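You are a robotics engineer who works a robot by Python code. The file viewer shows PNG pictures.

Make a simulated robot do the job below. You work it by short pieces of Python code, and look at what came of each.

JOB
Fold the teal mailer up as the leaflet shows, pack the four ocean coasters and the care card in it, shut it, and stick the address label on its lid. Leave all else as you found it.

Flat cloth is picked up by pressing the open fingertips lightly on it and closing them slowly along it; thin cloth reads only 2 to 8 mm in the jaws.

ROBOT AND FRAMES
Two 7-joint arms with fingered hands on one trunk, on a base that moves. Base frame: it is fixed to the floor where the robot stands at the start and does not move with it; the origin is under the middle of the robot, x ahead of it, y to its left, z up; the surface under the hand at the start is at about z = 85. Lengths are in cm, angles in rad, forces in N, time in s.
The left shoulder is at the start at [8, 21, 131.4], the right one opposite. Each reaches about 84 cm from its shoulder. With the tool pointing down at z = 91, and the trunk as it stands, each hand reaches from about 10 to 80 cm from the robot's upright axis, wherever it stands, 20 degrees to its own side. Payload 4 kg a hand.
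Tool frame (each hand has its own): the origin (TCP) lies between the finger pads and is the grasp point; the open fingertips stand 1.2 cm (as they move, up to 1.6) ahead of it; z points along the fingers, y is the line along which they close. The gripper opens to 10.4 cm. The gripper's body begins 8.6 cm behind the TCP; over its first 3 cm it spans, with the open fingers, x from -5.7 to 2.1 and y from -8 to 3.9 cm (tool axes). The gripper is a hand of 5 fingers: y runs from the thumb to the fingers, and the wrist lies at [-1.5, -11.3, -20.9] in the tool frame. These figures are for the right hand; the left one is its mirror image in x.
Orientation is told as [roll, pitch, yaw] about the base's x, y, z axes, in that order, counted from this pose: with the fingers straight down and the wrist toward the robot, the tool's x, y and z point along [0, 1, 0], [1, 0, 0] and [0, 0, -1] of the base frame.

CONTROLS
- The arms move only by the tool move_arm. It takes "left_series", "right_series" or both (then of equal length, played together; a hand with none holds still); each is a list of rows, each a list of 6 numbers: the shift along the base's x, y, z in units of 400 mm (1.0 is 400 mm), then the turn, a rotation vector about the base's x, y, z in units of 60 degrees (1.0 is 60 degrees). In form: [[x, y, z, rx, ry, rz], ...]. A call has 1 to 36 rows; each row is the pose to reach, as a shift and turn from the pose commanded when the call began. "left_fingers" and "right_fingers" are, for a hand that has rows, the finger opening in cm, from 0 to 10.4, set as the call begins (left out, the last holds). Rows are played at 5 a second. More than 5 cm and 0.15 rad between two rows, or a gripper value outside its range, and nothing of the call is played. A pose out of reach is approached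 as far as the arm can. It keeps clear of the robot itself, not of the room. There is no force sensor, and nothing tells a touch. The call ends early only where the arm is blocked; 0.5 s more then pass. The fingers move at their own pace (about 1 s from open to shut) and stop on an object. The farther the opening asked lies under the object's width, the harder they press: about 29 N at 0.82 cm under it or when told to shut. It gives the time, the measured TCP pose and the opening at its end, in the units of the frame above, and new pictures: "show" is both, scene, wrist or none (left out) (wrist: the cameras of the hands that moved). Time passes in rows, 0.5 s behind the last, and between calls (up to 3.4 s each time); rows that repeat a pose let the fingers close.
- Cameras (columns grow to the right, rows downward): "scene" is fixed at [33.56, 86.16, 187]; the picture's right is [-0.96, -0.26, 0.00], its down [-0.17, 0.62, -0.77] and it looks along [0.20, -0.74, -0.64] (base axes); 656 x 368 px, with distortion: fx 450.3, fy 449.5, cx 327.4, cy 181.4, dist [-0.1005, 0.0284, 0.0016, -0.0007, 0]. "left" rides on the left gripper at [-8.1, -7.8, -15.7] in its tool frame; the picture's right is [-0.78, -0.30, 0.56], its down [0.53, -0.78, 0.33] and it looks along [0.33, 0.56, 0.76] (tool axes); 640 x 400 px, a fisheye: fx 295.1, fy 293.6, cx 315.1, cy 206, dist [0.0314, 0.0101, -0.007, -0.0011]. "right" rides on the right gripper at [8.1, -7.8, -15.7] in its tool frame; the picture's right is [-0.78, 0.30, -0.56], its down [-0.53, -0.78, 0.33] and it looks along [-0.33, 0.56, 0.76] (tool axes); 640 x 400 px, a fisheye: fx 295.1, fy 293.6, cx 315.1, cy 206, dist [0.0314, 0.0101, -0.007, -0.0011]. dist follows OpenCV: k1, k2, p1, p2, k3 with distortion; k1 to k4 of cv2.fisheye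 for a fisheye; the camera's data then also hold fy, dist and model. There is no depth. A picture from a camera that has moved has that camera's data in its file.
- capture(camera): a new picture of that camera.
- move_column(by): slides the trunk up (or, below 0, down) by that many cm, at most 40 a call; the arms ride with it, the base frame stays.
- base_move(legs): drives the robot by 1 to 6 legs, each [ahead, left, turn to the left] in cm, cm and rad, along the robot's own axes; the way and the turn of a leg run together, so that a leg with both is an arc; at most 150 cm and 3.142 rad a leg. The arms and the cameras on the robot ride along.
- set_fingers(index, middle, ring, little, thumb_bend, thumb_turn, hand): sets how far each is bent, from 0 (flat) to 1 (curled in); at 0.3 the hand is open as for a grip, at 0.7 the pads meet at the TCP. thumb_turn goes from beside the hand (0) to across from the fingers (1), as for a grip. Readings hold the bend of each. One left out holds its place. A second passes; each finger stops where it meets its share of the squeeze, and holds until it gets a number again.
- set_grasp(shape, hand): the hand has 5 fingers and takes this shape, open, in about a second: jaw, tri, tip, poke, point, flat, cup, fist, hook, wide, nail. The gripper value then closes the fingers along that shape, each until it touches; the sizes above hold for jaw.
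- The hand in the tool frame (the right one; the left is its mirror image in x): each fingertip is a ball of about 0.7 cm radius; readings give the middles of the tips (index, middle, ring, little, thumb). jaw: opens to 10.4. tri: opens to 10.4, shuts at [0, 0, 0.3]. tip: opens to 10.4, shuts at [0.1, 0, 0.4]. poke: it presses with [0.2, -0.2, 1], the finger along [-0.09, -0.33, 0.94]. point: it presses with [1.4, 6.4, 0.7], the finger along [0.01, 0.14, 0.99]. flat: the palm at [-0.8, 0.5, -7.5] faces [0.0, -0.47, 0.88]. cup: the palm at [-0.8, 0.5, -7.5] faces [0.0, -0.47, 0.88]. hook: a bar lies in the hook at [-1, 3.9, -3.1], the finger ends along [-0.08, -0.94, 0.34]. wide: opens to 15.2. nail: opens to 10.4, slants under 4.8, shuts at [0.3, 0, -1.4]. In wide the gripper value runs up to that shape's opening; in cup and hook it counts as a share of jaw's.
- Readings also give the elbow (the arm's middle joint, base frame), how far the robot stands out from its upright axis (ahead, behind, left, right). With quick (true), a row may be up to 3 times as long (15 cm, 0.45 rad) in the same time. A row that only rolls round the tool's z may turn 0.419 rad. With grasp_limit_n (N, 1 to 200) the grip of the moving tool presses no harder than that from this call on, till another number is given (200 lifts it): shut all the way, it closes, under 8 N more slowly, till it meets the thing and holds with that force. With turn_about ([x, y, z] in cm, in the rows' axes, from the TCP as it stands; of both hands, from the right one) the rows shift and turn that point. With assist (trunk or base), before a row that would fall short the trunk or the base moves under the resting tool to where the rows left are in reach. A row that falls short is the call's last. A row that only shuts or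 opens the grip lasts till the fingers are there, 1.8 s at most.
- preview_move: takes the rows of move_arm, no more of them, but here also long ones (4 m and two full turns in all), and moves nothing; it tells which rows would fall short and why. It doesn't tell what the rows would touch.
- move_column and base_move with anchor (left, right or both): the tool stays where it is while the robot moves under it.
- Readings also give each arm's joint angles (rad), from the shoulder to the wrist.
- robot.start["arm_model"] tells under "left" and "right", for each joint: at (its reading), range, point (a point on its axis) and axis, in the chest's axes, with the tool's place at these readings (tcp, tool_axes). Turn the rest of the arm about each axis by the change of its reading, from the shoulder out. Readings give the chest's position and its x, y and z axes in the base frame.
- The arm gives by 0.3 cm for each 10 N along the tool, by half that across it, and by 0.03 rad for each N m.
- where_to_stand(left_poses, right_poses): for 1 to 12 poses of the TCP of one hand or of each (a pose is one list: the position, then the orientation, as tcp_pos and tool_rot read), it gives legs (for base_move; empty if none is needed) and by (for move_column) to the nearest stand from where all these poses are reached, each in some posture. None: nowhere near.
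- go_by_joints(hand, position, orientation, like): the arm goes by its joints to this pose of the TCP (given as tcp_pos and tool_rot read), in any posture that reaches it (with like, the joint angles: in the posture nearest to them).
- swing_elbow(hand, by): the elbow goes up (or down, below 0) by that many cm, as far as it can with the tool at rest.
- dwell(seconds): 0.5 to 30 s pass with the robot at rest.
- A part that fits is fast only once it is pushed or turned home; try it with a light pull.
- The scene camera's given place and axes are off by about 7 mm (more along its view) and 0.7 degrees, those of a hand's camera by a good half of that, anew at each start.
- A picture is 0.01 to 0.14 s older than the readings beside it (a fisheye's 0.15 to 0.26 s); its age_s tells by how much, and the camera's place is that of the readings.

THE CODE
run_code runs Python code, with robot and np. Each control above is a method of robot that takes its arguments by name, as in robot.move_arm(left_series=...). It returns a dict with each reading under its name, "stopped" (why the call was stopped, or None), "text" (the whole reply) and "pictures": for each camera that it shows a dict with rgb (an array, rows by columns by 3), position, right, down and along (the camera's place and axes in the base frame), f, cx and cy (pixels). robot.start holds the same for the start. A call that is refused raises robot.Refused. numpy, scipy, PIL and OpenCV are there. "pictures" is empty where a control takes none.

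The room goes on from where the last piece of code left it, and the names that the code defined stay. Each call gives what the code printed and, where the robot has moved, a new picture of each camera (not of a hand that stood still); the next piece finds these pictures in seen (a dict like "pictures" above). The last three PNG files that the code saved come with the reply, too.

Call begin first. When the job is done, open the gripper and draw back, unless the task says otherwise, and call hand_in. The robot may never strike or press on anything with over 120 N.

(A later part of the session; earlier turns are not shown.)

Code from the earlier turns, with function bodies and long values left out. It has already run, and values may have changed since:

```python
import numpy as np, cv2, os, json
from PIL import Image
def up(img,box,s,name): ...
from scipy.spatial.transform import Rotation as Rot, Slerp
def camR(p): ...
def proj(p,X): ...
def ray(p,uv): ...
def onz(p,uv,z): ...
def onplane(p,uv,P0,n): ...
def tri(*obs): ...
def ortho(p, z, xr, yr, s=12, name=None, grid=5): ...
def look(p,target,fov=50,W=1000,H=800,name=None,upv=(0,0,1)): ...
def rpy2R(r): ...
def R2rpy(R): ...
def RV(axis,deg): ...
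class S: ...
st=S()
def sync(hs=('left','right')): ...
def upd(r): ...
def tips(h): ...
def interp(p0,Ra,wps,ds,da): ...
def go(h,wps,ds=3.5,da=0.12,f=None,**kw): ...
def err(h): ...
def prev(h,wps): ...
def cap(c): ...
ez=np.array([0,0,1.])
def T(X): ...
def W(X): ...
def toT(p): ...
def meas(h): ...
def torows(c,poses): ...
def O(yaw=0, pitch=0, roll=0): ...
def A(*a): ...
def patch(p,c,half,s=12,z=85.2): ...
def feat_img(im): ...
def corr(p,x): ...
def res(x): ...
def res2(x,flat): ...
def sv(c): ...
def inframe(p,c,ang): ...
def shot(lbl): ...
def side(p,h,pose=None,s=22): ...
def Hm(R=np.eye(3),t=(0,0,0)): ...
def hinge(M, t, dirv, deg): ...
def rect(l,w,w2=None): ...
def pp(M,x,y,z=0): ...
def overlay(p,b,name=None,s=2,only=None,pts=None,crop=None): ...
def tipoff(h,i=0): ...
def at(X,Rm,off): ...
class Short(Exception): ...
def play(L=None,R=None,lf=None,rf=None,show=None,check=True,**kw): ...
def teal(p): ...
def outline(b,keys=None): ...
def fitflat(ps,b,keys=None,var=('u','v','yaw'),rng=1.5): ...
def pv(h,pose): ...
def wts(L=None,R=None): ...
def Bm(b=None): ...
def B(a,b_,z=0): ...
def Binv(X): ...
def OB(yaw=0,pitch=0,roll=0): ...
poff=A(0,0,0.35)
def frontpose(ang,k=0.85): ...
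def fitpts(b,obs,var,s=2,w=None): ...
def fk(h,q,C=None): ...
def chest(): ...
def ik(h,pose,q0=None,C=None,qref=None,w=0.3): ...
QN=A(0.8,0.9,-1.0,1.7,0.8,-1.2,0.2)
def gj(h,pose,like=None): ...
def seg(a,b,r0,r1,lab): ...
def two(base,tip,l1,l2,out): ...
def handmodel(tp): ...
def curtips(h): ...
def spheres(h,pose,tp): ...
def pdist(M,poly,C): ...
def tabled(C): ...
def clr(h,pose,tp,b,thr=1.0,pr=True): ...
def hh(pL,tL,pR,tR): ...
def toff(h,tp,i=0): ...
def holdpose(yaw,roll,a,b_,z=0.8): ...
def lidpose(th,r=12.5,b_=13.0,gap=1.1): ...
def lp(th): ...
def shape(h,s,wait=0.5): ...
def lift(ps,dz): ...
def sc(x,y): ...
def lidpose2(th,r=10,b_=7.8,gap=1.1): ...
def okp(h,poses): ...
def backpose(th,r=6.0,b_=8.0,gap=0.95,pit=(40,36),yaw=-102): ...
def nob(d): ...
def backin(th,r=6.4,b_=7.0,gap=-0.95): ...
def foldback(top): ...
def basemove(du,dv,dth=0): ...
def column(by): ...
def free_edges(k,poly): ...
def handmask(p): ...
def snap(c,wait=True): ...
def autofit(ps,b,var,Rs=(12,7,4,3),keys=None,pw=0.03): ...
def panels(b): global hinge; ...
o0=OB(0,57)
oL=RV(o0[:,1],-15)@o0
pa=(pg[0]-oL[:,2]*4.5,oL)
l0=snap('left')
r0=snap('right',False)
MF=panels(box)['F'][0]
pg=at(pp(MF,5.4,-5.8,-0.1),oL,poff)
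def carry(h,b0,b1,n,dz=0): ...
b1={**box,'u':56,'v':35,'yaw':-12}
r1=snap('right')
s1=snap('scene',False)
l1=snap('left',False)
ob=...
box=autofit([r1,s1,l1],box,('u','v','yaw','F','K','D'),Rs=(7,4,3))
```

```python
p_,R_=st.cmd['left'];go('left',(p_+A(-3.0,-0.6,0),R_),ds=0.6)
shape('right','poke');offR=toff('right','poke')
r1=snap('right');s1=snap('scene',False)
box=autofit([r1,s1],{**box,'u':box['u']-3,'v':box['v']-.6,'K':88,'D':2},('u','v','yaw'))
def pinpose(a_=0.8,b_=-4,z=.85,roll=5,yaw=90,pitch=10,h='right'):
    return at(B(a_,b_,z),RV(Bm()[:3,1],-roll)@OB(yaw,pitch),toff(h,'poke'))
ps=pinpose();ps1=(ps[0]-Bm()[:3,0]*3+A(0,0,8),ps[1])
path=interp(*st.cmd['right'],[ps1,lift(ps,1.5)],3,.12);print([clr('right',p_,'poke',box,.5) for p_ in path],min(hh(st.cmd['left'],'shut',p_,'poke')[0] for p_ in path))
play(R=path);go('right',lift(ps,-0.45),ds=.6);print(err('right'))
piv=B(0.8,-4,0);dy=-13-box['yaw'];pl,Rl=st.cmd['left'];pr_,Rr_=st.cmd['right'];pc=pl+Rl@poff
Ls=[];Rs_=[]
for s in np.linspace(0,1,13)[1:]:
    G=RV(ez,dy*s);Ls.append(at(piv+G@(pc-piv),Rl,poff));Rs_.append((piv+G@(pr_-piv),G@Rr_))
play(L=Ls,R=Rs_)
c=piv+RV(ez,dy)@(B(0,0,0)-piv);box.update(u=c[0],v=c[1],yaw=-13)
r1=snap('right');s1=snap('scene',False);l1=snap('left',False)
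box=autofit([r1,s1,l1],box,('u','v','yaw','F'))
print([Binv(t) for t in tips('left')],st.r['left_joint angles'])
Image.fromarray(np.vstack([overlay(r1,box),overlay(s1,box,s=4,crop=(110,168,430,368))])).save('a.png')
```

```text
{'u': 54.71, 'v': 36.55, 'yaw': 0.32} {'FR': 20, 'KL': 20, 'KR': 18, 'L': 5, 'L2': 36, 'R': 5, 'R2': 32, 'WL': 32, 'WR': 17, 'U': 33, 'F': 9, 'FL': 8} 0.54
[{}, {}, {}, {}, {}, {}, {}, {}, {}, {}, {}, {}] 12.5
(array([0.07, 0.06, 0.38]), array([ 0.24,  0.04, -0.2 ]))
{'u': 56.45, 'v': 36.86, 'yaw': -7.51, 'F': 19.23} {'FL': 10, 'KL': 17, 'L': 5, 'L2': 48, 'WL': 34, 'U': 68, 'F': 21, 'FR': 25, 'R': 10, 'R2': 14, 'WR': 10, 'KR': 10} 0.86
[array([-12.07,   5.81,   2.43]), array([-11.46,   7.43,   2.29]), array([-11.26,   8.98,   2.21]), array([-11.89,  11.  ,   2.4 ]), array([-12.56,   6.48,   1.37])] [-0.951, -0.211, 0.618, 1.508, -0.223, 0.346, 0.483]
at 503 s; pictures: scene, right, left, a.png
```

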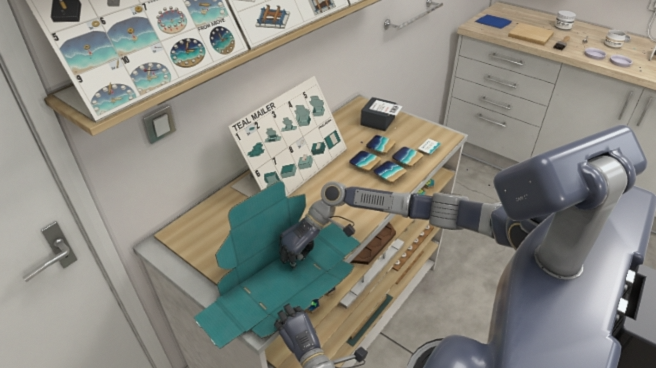

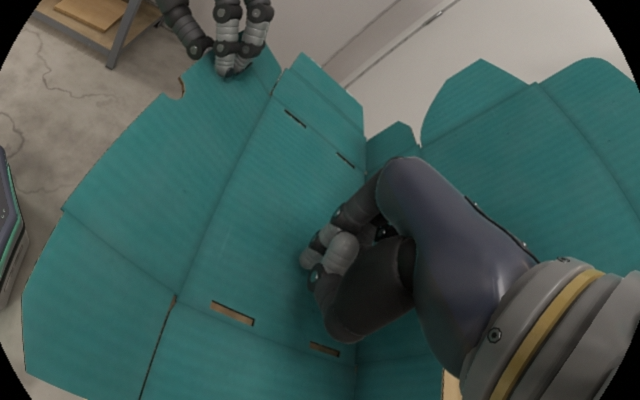

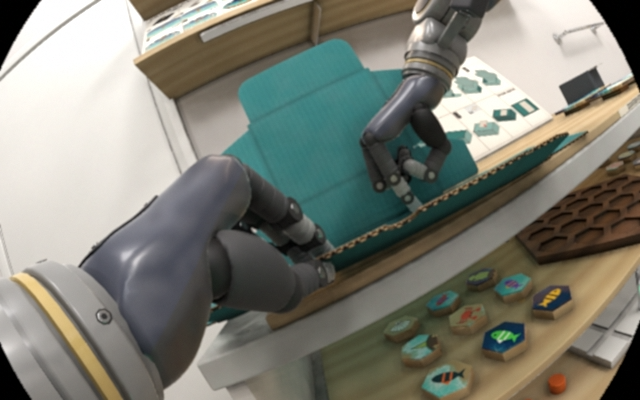

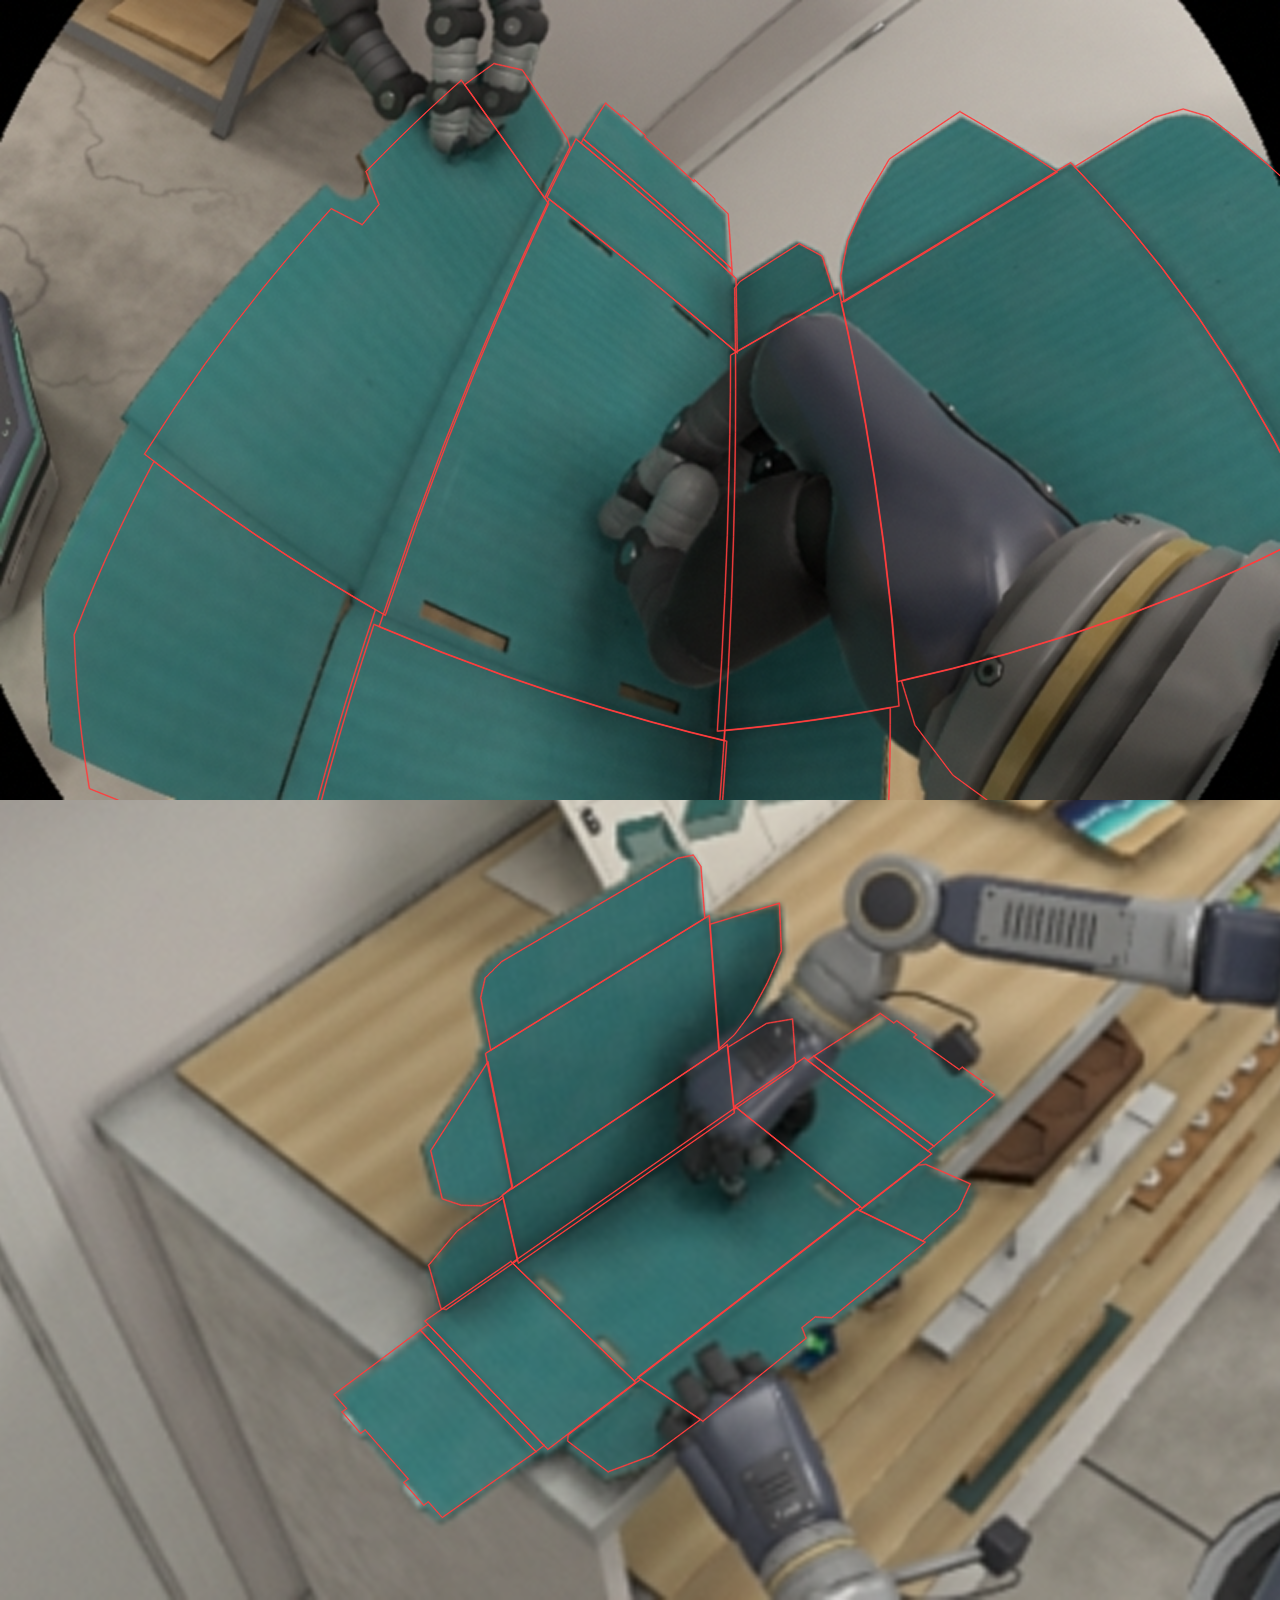

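```python
ob=[(r1,'base',(-3.55,-9.75),(465,626)),(r1,'base',(3.55,-9.75),(650,698)),(r1,'base',(-3.55,9.75),(591,237)),(r1,'base',(3.55,9.75),(691,319)),(r1,'F',(7.15,10.05),(122,416))]
box=fitpts(box,ob,('u','v','yaw','F'))
go('right',lift(st.cmd['right'],1.3),ds=.7)
d=A(-2.3,0,0);pl,Rl=st.cmd['left'];pr_,Rr_=st.cmd['right']
play(L=interp(pl,Rl,[(pl+d,Rl)],.5,.1),R=interp(pr_,Rr_,[(pr_+d,Rr_)],.5,.1))
box['u']-=2.3
r1=snap('right');s1=snap('scene',False);l1=snap('left',False)
box=autofit([r1,s1,l1],box,('u','v','yaw','F'))
ps=pinpose(pitch=25,a_=0.9,b_=-3.5);go('right',lift(ps,1));go('right',lift(ps,-0.55),ds=.6);print(err('right'))
r1=snap('right');overlay(r1,box,'a.png')
print([Binv(t) for t in tips('left')])
```

```text
{'u': 55.91, 'v': 37.22, 'yaw': -8.62, 'F': 18.31} [0.3 0.5 1.1 0.6 0.3]
{'u': 55.07, 'v': 37.94, 'yaw': -3.96, 'F': 11.0} {'FL': 10, 'FR': 12, 'KL': 20, 'L': 3, 'L2': 40, 'WL': 36, 'U': 68, 'F': 9, 'WR': 18, 'KR': 8, 'R': 5, 'R2': 10} 0.72
(array([-0.16, -0.02,  0.35]), array([ 0.37, -0.05,  0.03]))
[array([-12.4 ,   5.67,   2.44]), array([-11.7 ,   7.26,   2.31]), array([-11.54,   8.89,   2.14]), array([-12.04,  10.81,   2.35]), array([-12.85,   6.37,   1.38])]
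at 508 s; pictures: scene, right, left, a.png
```

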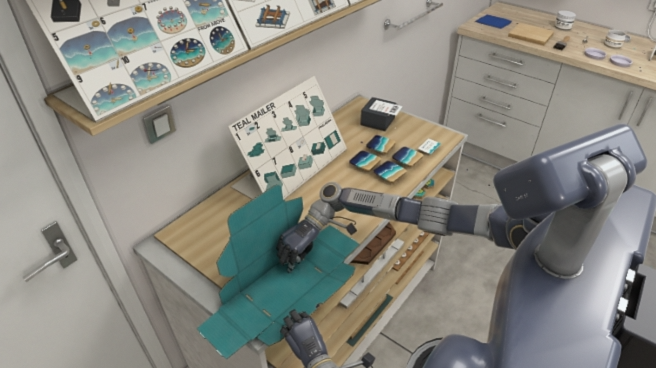

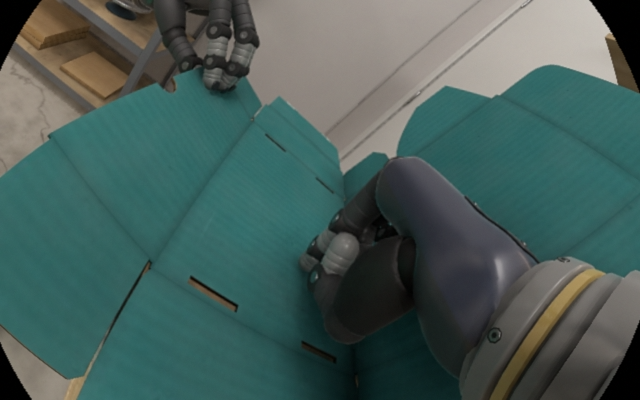

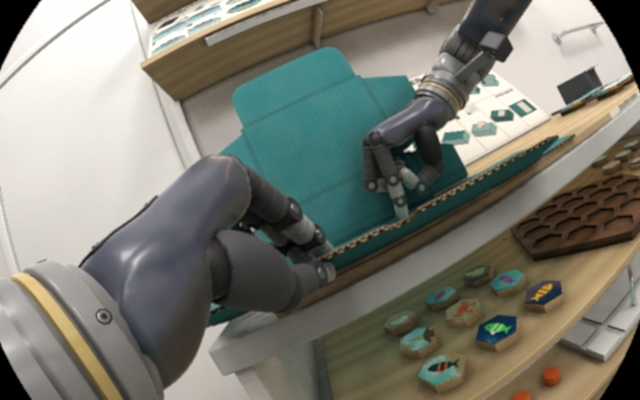

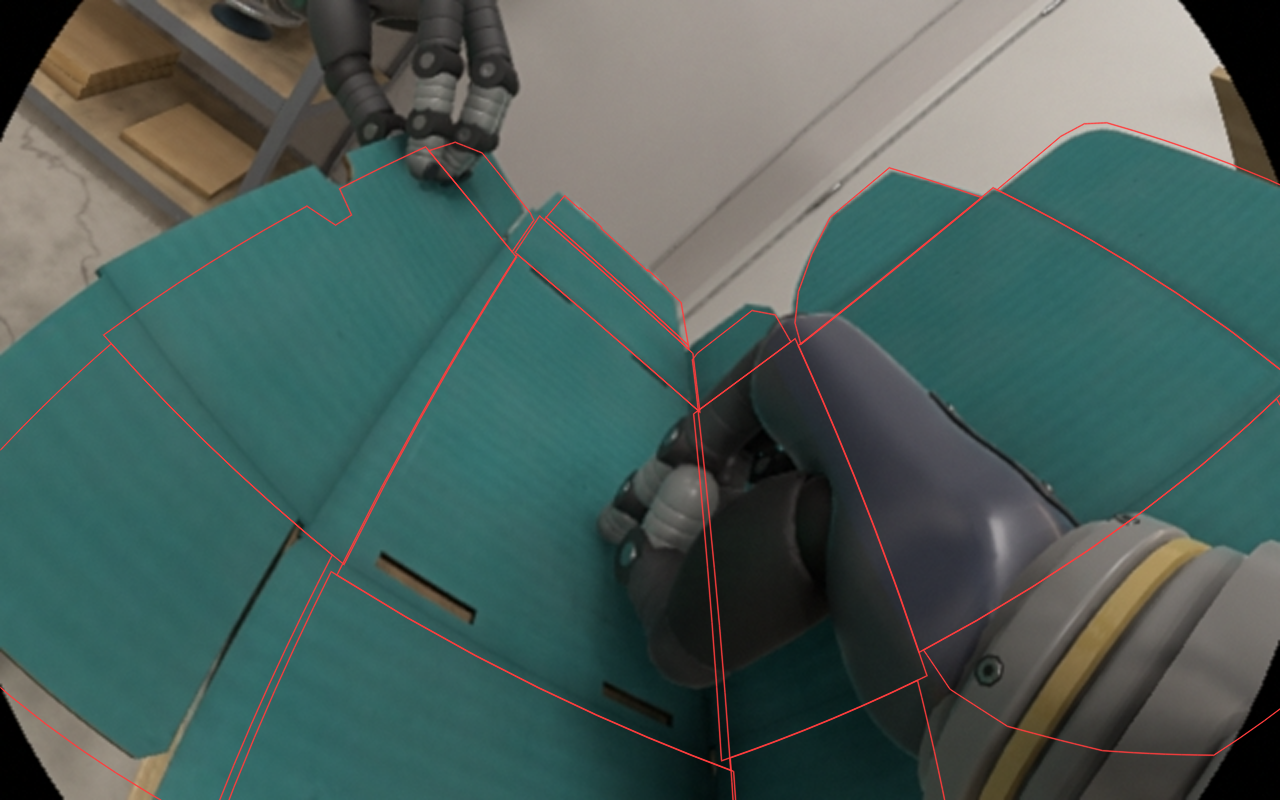

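```python
ob=[(r1,'base',(-3.55,-9.75),(426,588)),(r1,'base',(3.55,-9.75),(637,703)),(r1,'base',(-3.55,9.75),(549,283)),(r1,'base',(3.55,9.75),(651,370)),(r1,'F',(7.15,10.05),(97,274))]
box=fitpts({**box,'F':19},ob,('u','v','yaw','F'))
print(Binv(tips('right')[0]),clr('right',meas('right'),curtips('right'),{**box,'F':124},1.3))
play(L=[st.cmd['left']]*3,lf=2.5,grasp_limit_n=200);tl=curtips('left');print(tl,[Binv(t) for t in tips('left')])
thoff=toff('left',tl,4);Rs0=st.cmd['left'][1]
def frontpose(th,r=5.3,b_=6.0,gap=0.8):
    t=np.radians(th);s=np.clip((th-19)/(124-19),0,1)
    o1=OB(-10,3);o=Slerp([0,1],Rot.from_matrix([Rs0,o1]))(s).as_matrix()
    return at(B(-6.65-r*np.cos(t)-gap*np.sin(t),b_,-.2+r*np.sin(t)-gap*np.cos(t)),o,thoff)
path=interp(*st.cmd['left'],[frontpose(19)],1,.1)+[frontpose(t) for t in np.linspace(24,124,21)]
print(okp('left',path))
for t in (19,50,90,124): print(clr('left',frontpose(t),tl,{**box,'F':t},.6),hh(frontpose(t),tl,st.cmd['right'],'poke'))
```

```text
{'u': 54.18, 'v': 38.43, 'yaw': -4.6, 'F': 16.62} [0.4 0.9 0.8 0.9 0.4]
[ 1.75 -3.87  0.7 ] {'base:index_tip': -0.1, 'base:index': 1.2, 'K:little': 0.5, 'K:little_tip': 0.6, 'D:little': -0.1, 'D:palm': -0.3, 'D:little_tip': 0.9, 'WR:palm': -0.1, 'WR:wrist': 0.9, 'table:index_tip': 0.1}
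[[ 0.64  2.01  0.41]
 [-1.14  1.92  0.38]
 [-2.76  2.04  0.1 ]
 [-4.34  2.21 -1.21]
 [ 0.06 -2.16  0.33]] [array([-10.65,   4.98,   3.57]), array([-10.13,   6.66,   3.26]), array([-9.73,  8.26,  3.28]), array([-10.12,  10.19,   3.88]), array([-12.77,   5.83,   0.03])]
every row is in reach
{'F:thumb_tip': 0.0} (12.1, 'index_tip', 'index')
{'F:thumb_tip': 0.0} (10.3, 'index', 'palm')
{'F:thumb_tip': 0.0} (7.7, 'index', 'index')
{'F:thumb_tip': 0.0} (6.3, 'index', 'index')
at 510 s; pictures: scene, left
```

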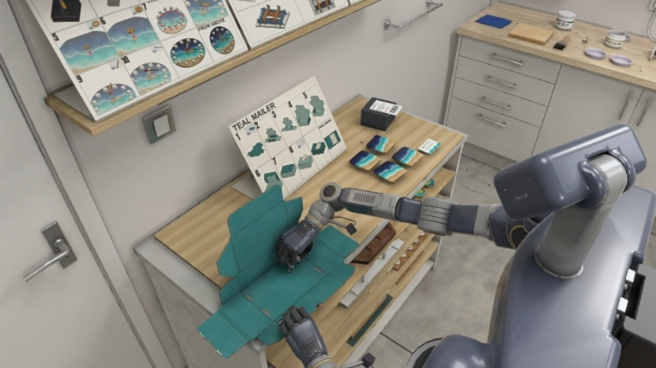

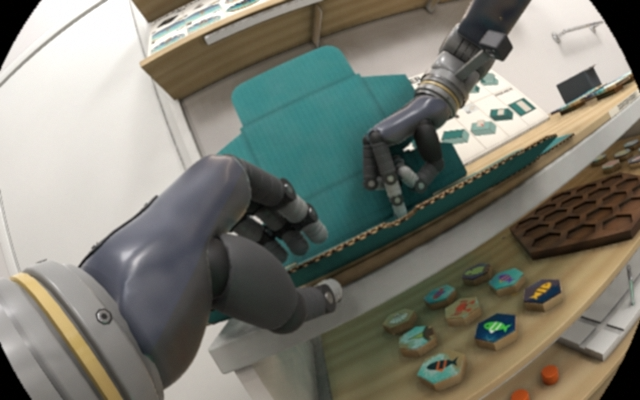

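```python
ba=Bm()[:3,0];bl=Bm()[:3,1]
p_,R_=st.cmd['right'];go('right',[(p_+A(0,0,1.5),R_),(p_+A(0,0,5)-ba*2,R_)],ds=1.2)
shape('right','jaw');go('right',st.cmd['right'],f=7.5);upd(robot.dwell(seconds=.5));tr=curtips('right');print(tr)
def hold2(h,tp,a,b_,yaw,roll=0,z=0.9):
    oH=RV(Bm()[:3,1],-roll)@OB(yaw);t0=toff(h,tp,0);t4=toff(h,tp,4)
    ax=oH@(t0-t4);oH=RV(np.cross(ax,ez),-np.degrees(np.arcsin(ax[2]/np.linalg.norm(ax))))@oH
    return at(B(a,b_,z),oH,(t0+t4)/2)
pH=hold2('right',tr,0.3,-4.8,90,5);print(nob(clr('right',pH,tr,{**box,'F':124},1.3)),hh(frontpose(124),tl,pH,tr))
go('right',[lift(pH,2)]);go('right',lift(pH,-0.5),ds=.6);print(err('right'))
play(L=path);print(err('left'),err('right'),st.r['left_joint angles']);upd(robot.dwell(seconds=2))
rh=snap('right');sh_=snap('scene',False)
play(L=[frontpose(t) for t in (116,108,100,92,86)])
r1=snap('right');s1=snap('scene',False)
Image.fromarray(np.vstack([overlay(rh,{**box,'F':124}),overlay(r1,{**box,'F':90})])).save('a.png')
```

```text
[[ 0.57  4.51  0.38]
 [-1.01  4.46  0.44]
 [-2.79  4.48 -0.04]
 [-4.38  4.49 -1.44]
 [-0.03 -4.53  0.31]]
{'F:thumb': 1.1, 'F:index': 0.9, 'K:little': 1.1, 'K:little_tip': 1.0, 'R:thumb_tip': 0.5, 'D:little': 1.3, 'D:palm': 1.2} (2.6, 'index', 'middle')
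(array([-0.02, -0.01,  0.47]), array([-0.09, -0.09, -0.08]))
(array([-0.02, -0.04, -0.03]), array([-0.31,  0.16,  0.04])) (array([ 0.03, -0.02,  0.4 ]), array([ 0.07, -0.27, -0.14])) [-0.937, 0.82, 1.073, 1.447, -0.419, -1.206, -0.466]
at 527 s; pictures: scene, right, left, a.png
```

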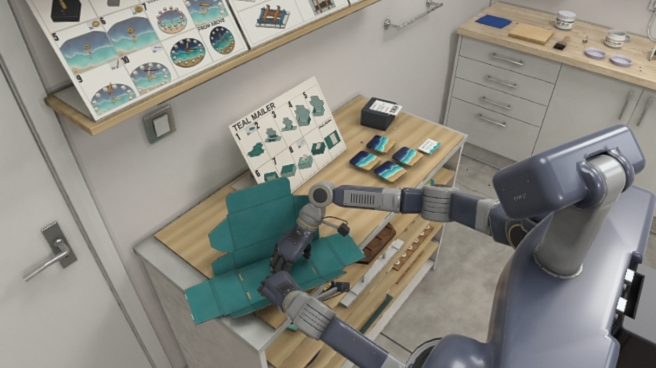

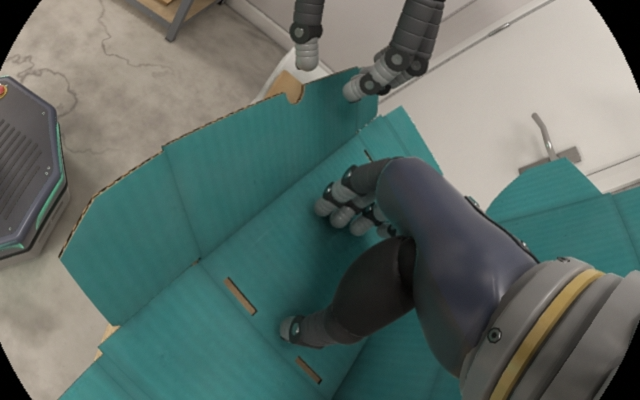

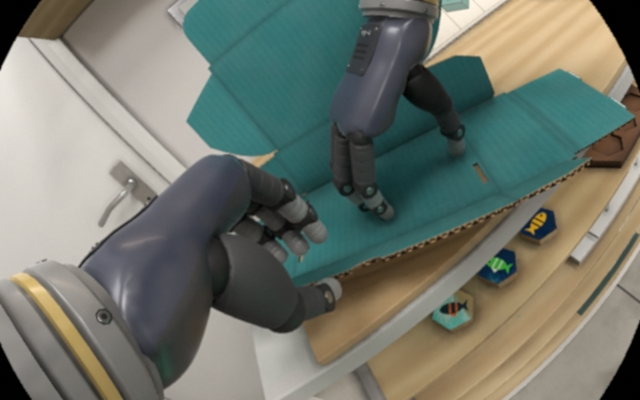

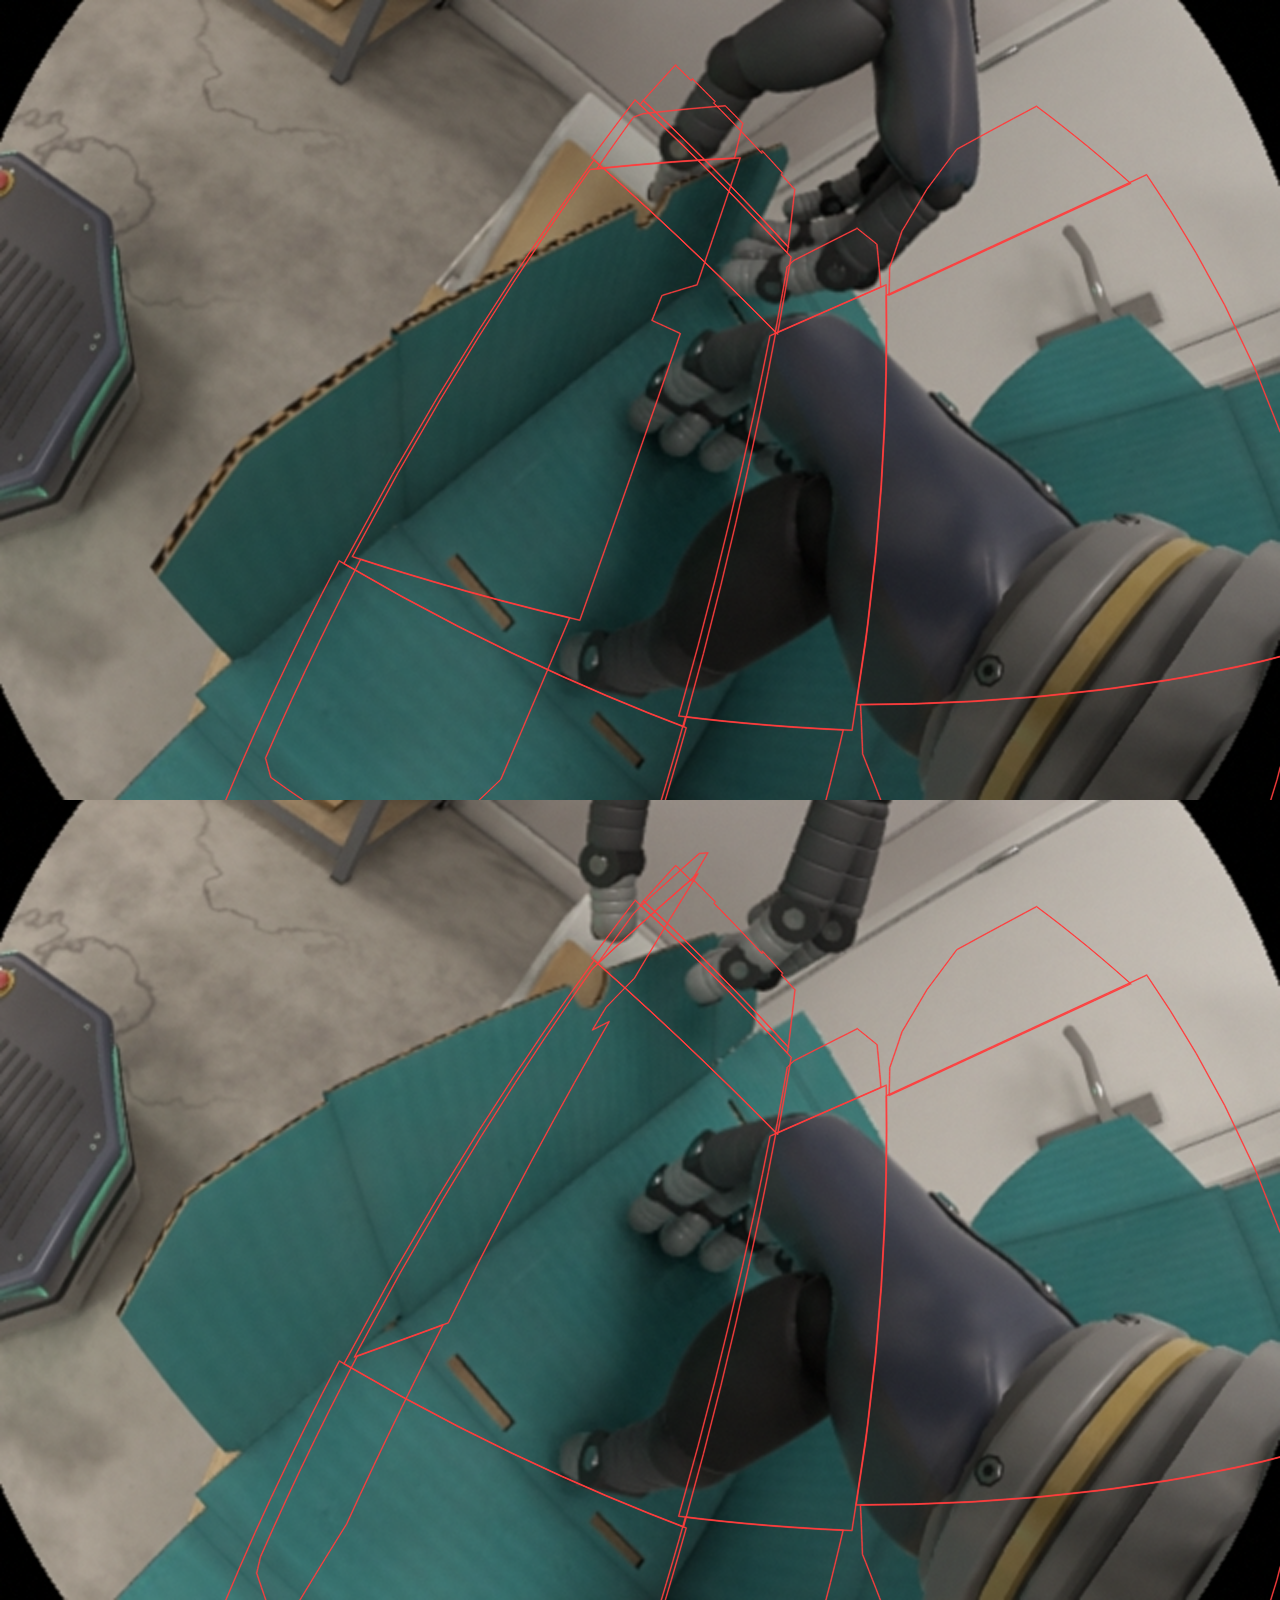

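```python
ob=[(r1,'base',(-3.55,-9.75),(481,592)),(r1,'base',(3.55,-9.75),(617,739)),(r1,'base',(-3.55,9.75),(738,312)),(r1,'F',(7.15,10.05),(323,295)),(r1,'F',(6.05,0),(591,205)),(r1,'FR',(6.35,-5.4),(120,512))]
box=fitpts({**box,'F':60,'yaw':-27,'u':56},ob,('u','v','yaw','F'))
print([Binv(t) for t in tips('right')])
p_,R_=st.cmd['left'];go('left',(p_+A(-4,0,7),R_),ds=2)
r=upd(robot.swing_elbow(hand='left',by=-10));print(st.r['left_joint angles'],T(st.r['left_elbow']))
q,e,pts=ik('left',(A(44,54,102),O(-30,15)),QN);print(q,pts[3])
```

```text
{'u': 58.17, 'v': 36.95, 'yaw': -25.31, 'F': 38.41} [0.9 1.3 4.  2.1 1.  2.5]
[array([-4.01, -0.62,  0.73]), array([-2.56, -0.1 ,  0.87]), array([-1.01,  0.49,  1.54]), array([0.35, 1.  , 3.07]), array([-0.03, -8.98,  0.81])]
[-1.014, 0.323, 0.826, 2.016, -0.012, -1.21, -0.182] [ 4.96 52.5  94.75]
[ 0.99  0.77 -1.14  1.98  0.82 -1.25  0.05] [ 11.04  77.96 101.57]
at 530 s; pictures: scene, left
```

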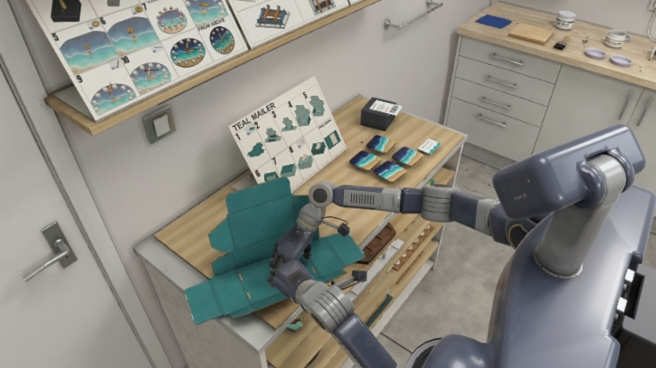

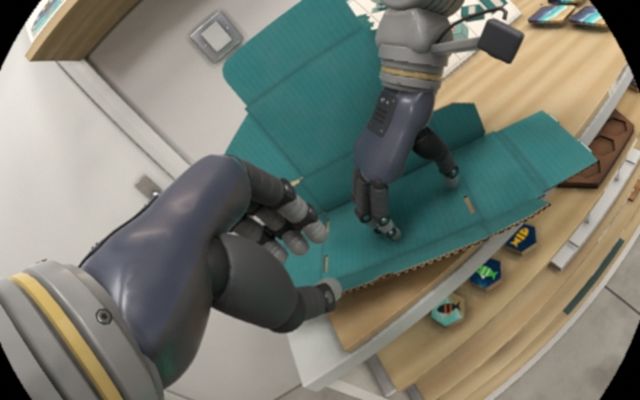

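```python
go('left',(A(42,52,104),O(-20,20)))
q,e,pts=ik('left',(A(42,56,104),O(-30,15)),QN)
try: gj('left',(A(42,56,104),O(-30,15)),q)
except robot.Refused as ex: print(ex)
shape('left','point')
go('right',lift(st.cmd['right'],3),ds=1.2,f=10.4);upd(robot.dwell(seconds=.5))
l1=snap('left');s1=snap('scene',False)
box=autofit([l1,s1],box,('u','v','yaw','F','K','D'))
ba=Bm()[:3,0];bl=Bm()[:3,1]
pH=hold2('right','jaw',0.3,-2.8,90,5);print(nob(clr('right',pH,'jaw',{**box,'F':124},1.3)))
def frontpose(th,r=5.6,b_=-2.5,gap=0.85):
    t=np.radians(th);o=OB(-8,np.interp(th,[35,90,124],[68,42,32]))
    return at(B(-6.65-r*np.cos(t)-gap*np.sin(t),b_,-.2+r*np.sin(t)-gap*np.cos(t)),o,toff('left','point'))
for t in (28,38,60,90,124): print(clr('left',frontpose(t),'point',{**box,'F':max(t,38)},.6),hh(frontpose(t),'point',pH,'jaw'))
ps=frontpose(26);pa=(ps[0]-ba*4+A(0,0,0.5),ps[1])
path=interp(*st.cmd['left'],[(pa[0]+A(-2,0,8),pa[1]),pa,ps],2.5,.12);print(okp('left',path+[frontpose(t) for t in np.linspace(30,124,16)]))
print([clr('left',p_,'point',box,.5) for p_ in path])
overlay(l1,box,'a.png')
```

```text
gj (array([0.09, 0.13, 0.07]), array([-0.19, -0.1 , -0.1 ])) [1.148, 0.923, -1.241, 2.059, 0.963, -1.201, 0.117] [  9.01  82.27 104.89]
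{'u': 58.12, 'v': 36.9, 'yaw': -25.62, 'F': 40.84, 'K': 83.0, 'D': 3.1} {'F': 27, 'FL': 10, 'FR': 12, 'KL': 12, 'KR': 7, 'R': 3, 'R2': 40, 'WL': 24, 'U': 44, 'L': 3, 'L2': 25} 0.24
{'F:thumb': 1.1, 'F:index': 0.7, 'R:thumb_tip': 1.0}
{} (11.0, 'index_tip', 'index')
{'F:index_tip': 0.1, 'F:index': 0.3} (10.2, 'index_tip', 'palm')
{'F:index_tip': 0.1, 'F:index': 0.5} (8.3, 'index_tip', 'palm')
{'F:index_tip': 0.1} (5.4, 'index_tip', 'palm')
{'F:index_tip': 0.1} (2.8, 'index', 'palm')
every row is in reach
[{}, {}, {}, {}, {}, {}, {}, {}, {}, {}, {}, {}, {}, {}]
at 539 s; pictures: scene, right, left, a.png
```

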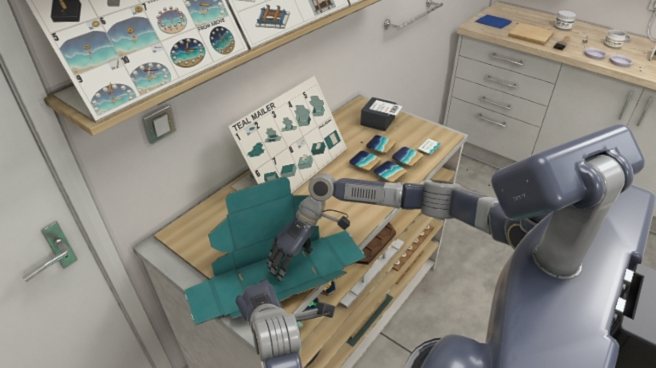

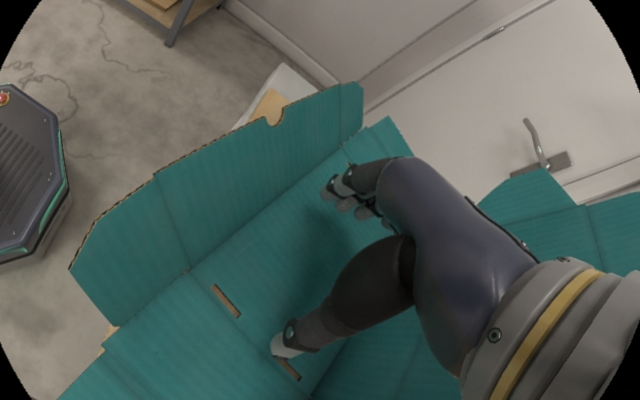

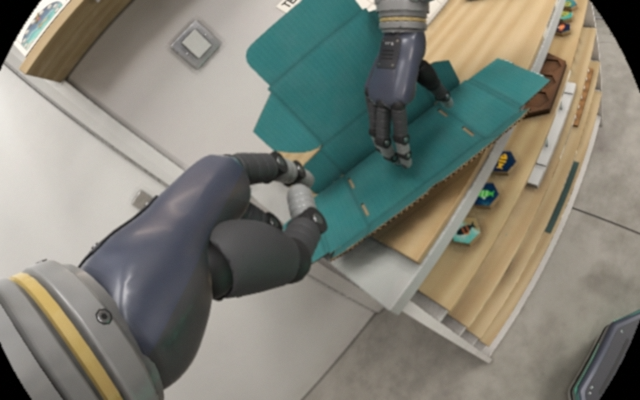

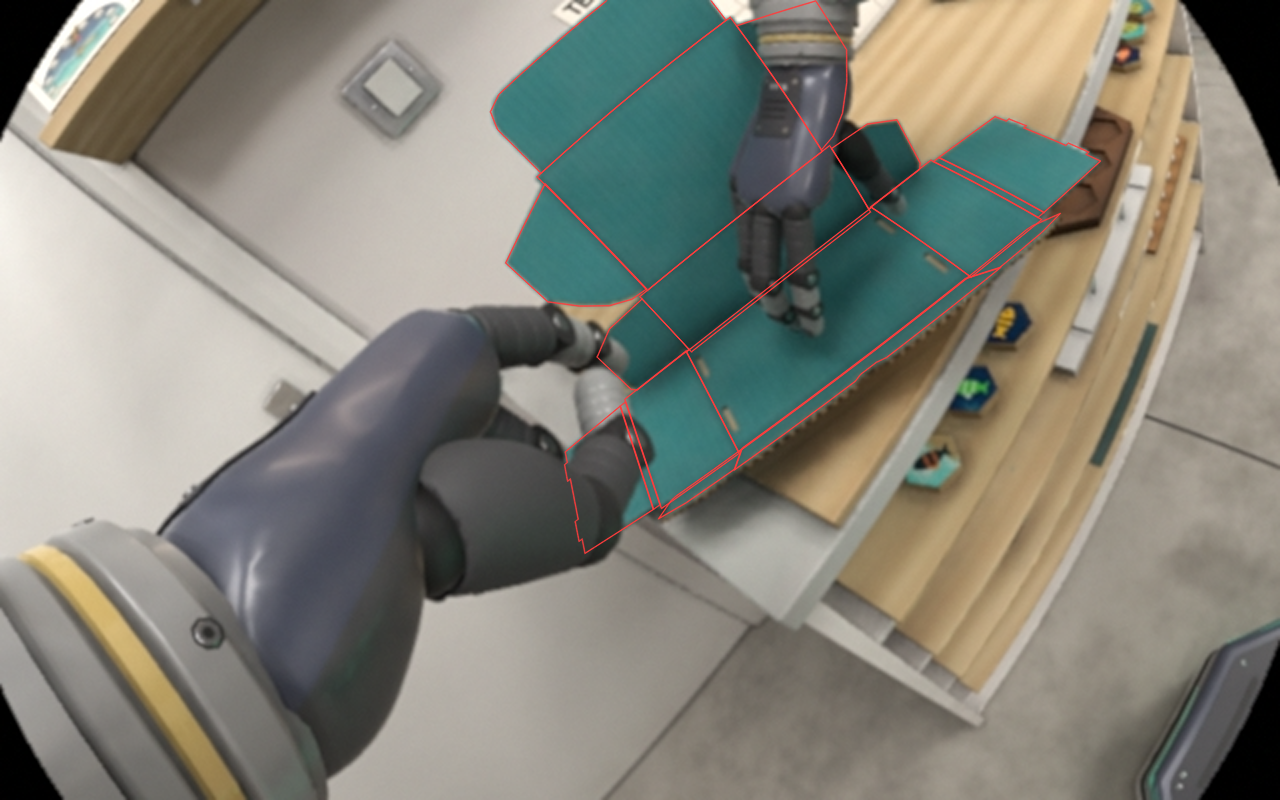

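```python
go('right',[lift(pH,2)]);go('right',lift(pH,-0.9),ds=.6);print(err('right'),[Binv(t) for t in tips('right')[[0,1,4]]])
play(L=path)
play(L=[frontpose(t) for t in np.linspace(31,124,16)]);print(err('left'),err('right'),st.r['left_joint angles']);upd(robot.dwell(seconds=1.5))
rh=snap('right')
play(L=[frontpose(t) for t in (116,108,100,90,80,72)])
r1=snap('right');s1=snap('scene',False)
Image.fromarray(np.vstack([overlay(rh,{**box,'F':124}),overlay(r1,{**box,'F':90})])).save('a.png')
```

```text
(array([-0.16,  0.12,  0.76]), array([ 0.93, -0.64, -0.2 ])) [array([-0.28,  3.  ,  0.96]), array([1.56, 3.04, 0.9 ]), array([ 0.42, -8.73,  0.82])]
(array([-0.15, -0.06,  0.1 ]), array([-0.14, -0.21, -0.12])) (array([-0.1 , -0.01,  0.66]), array([ 0.83, -0.72, -0.26])) [0.798, 0.384, -1.325, 1.553, 0.503, -0.44, -0.138]
at 556 s; pictures: scene, right, left, a.png
```

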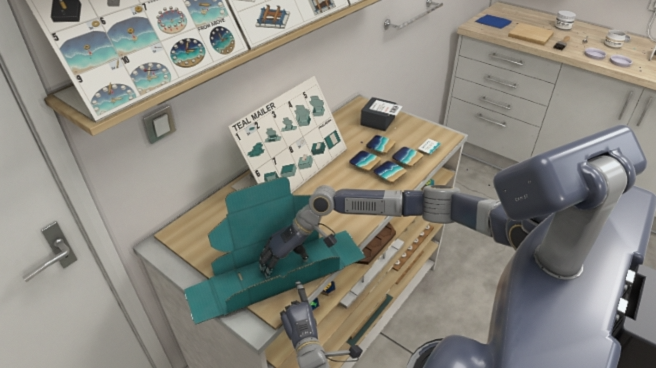

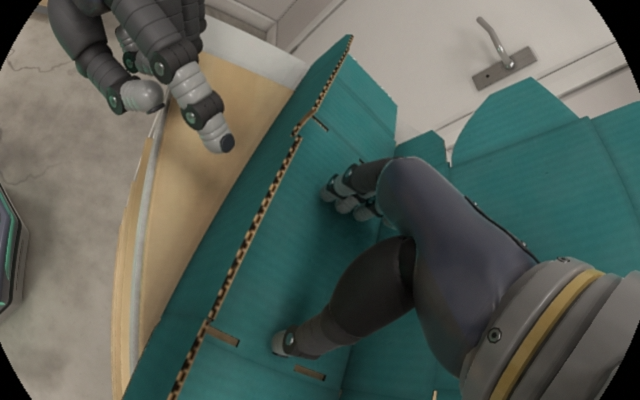

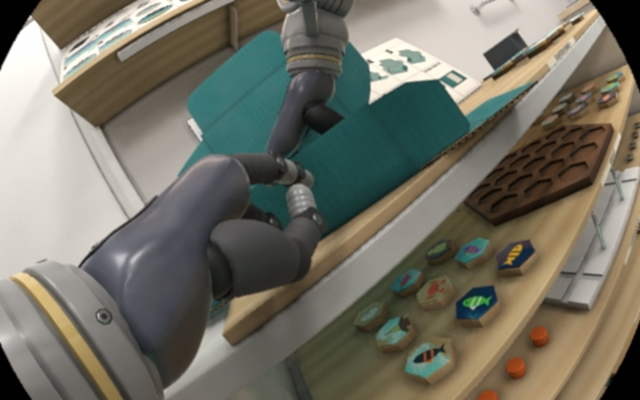

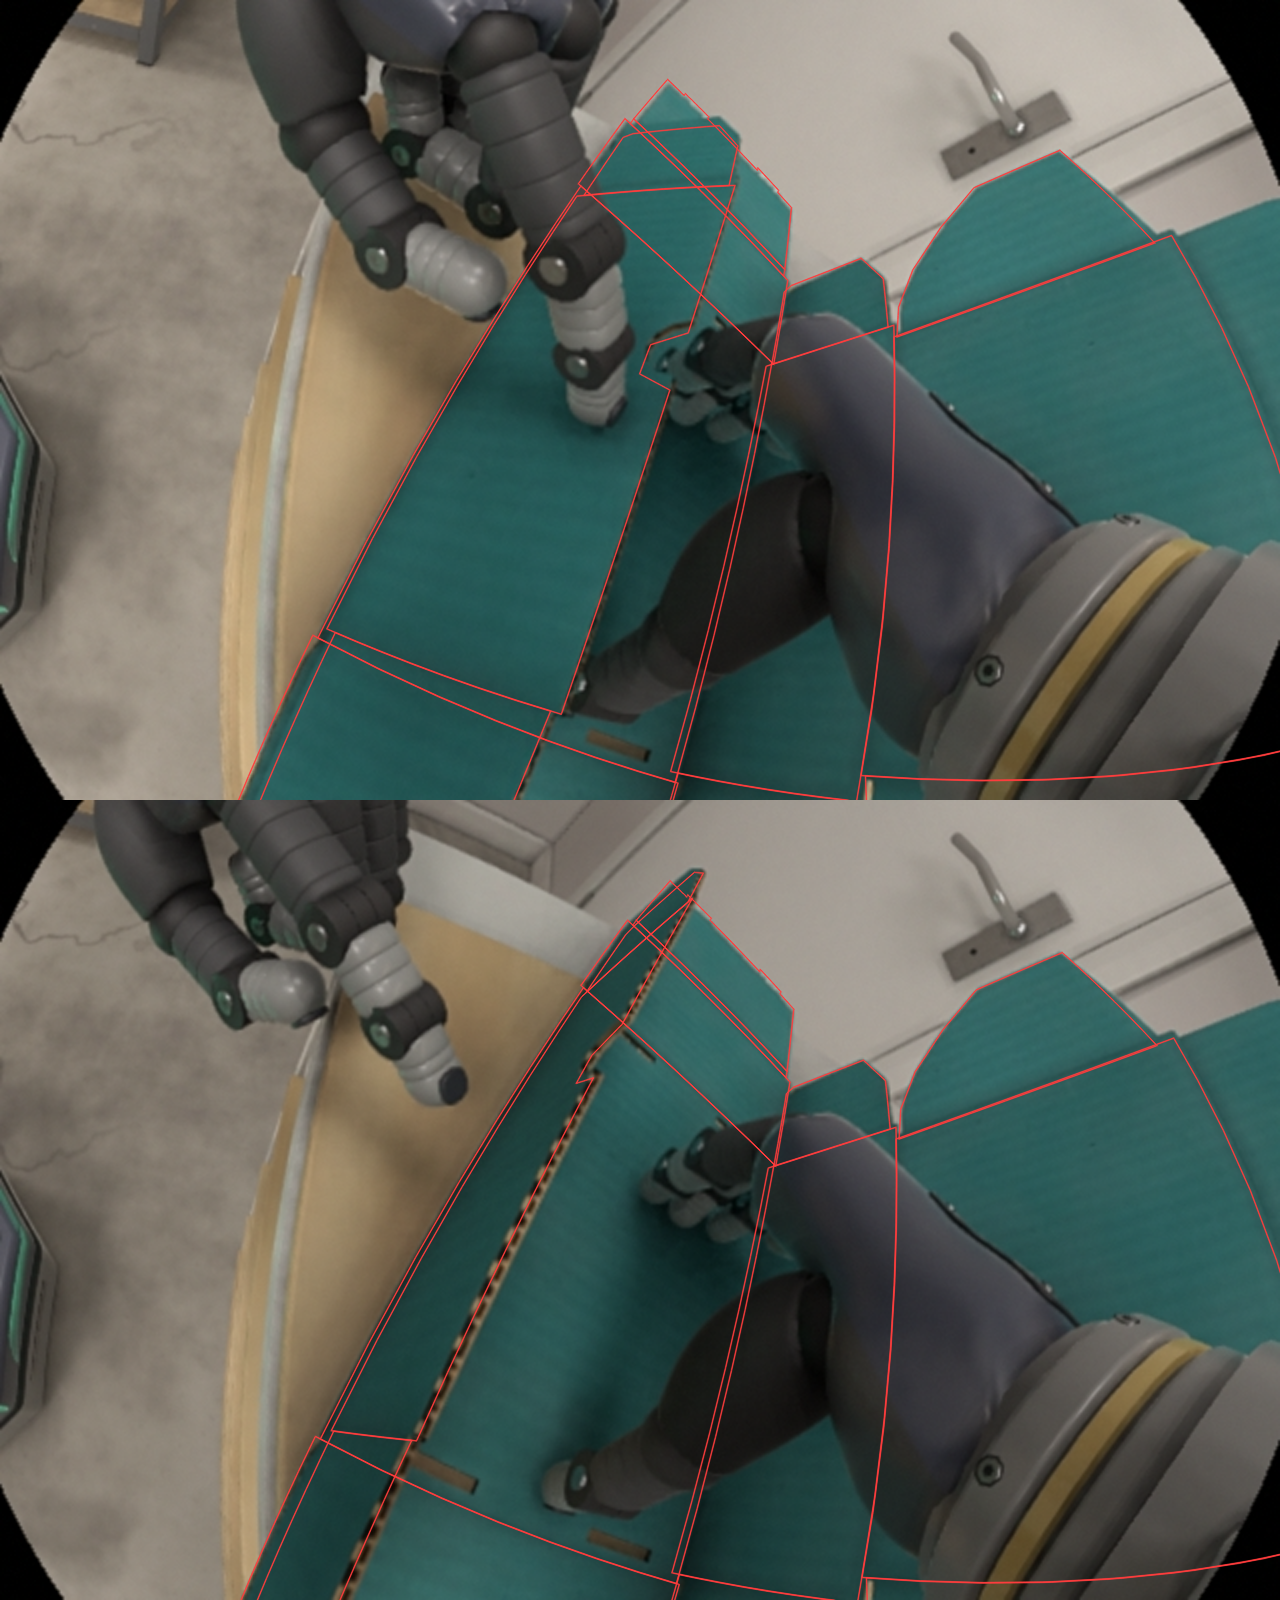

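```python
box['F']=90
p_,R_=st.cmd['left'];go('left',[(p_-ba*3+A(0,0,8),R_),(A(46,60,106),O(-45,15))])
p_,R_=st.cmd['right'];go('right',[(p_+A(0,0,9),R_),(p_+A(0,0,14)-ba*8-bl*8,R_)],ds=2)
go('left',(A(40,62,108),O(-40,10)));go('right',(A(38,22,108),O(40,10)))
print(st.r['left_joint angles'],T(st.r['left_elbow']),st.r['right_joint angles'],T(st.r['right_elbow']))
basemove(0,9,-14);basemove(17,0,0);column(-3)
print(st.cmd['left'][0],st.cmd['right'][0])
r1=snap('right');l1=snap('left',False);s1=snap('scene',False)
box=autofit([r1,l1,s1],box,('u','v','yaw','F','K','D','WL'))
Image.fromarray(np.vstack([overlay(r1,box),overlay(l1,box)])).save('a.png')
```

```text
[1.328, 1.333, -1.274, 1.936, 1.571, -1.117, -0.162] [  6.67  88.71 116.08] [1.199, 1.168, -1.168, 2.089, 1.335, -1.283, 0.056] [ 10.25  -7.93 111.47]
base [-5.28 48.01] -13.3
base [10.97 48.3 ] -13.6
chest z 120.88
[ 61.48  58.9  105.32] [ 49.86  20.62 105.11]
{'u': 58.47, 'v': 36.87, 'yaw': -26.03, 'F': 75.33, 'K': 84.36, 'D': 2.57, 'WL': 17.57} {'F': 9, 'FL': 13, 'FR': 27, 'KL': 21, 'KR': 32, 'L': 27, 'L2': 59, 'R': 31, 'R2': 66, 'WL': 40, 'WR': 28, 'U': 64} 0.51
at 573 s; pictures: scene, right, left, a.png
```

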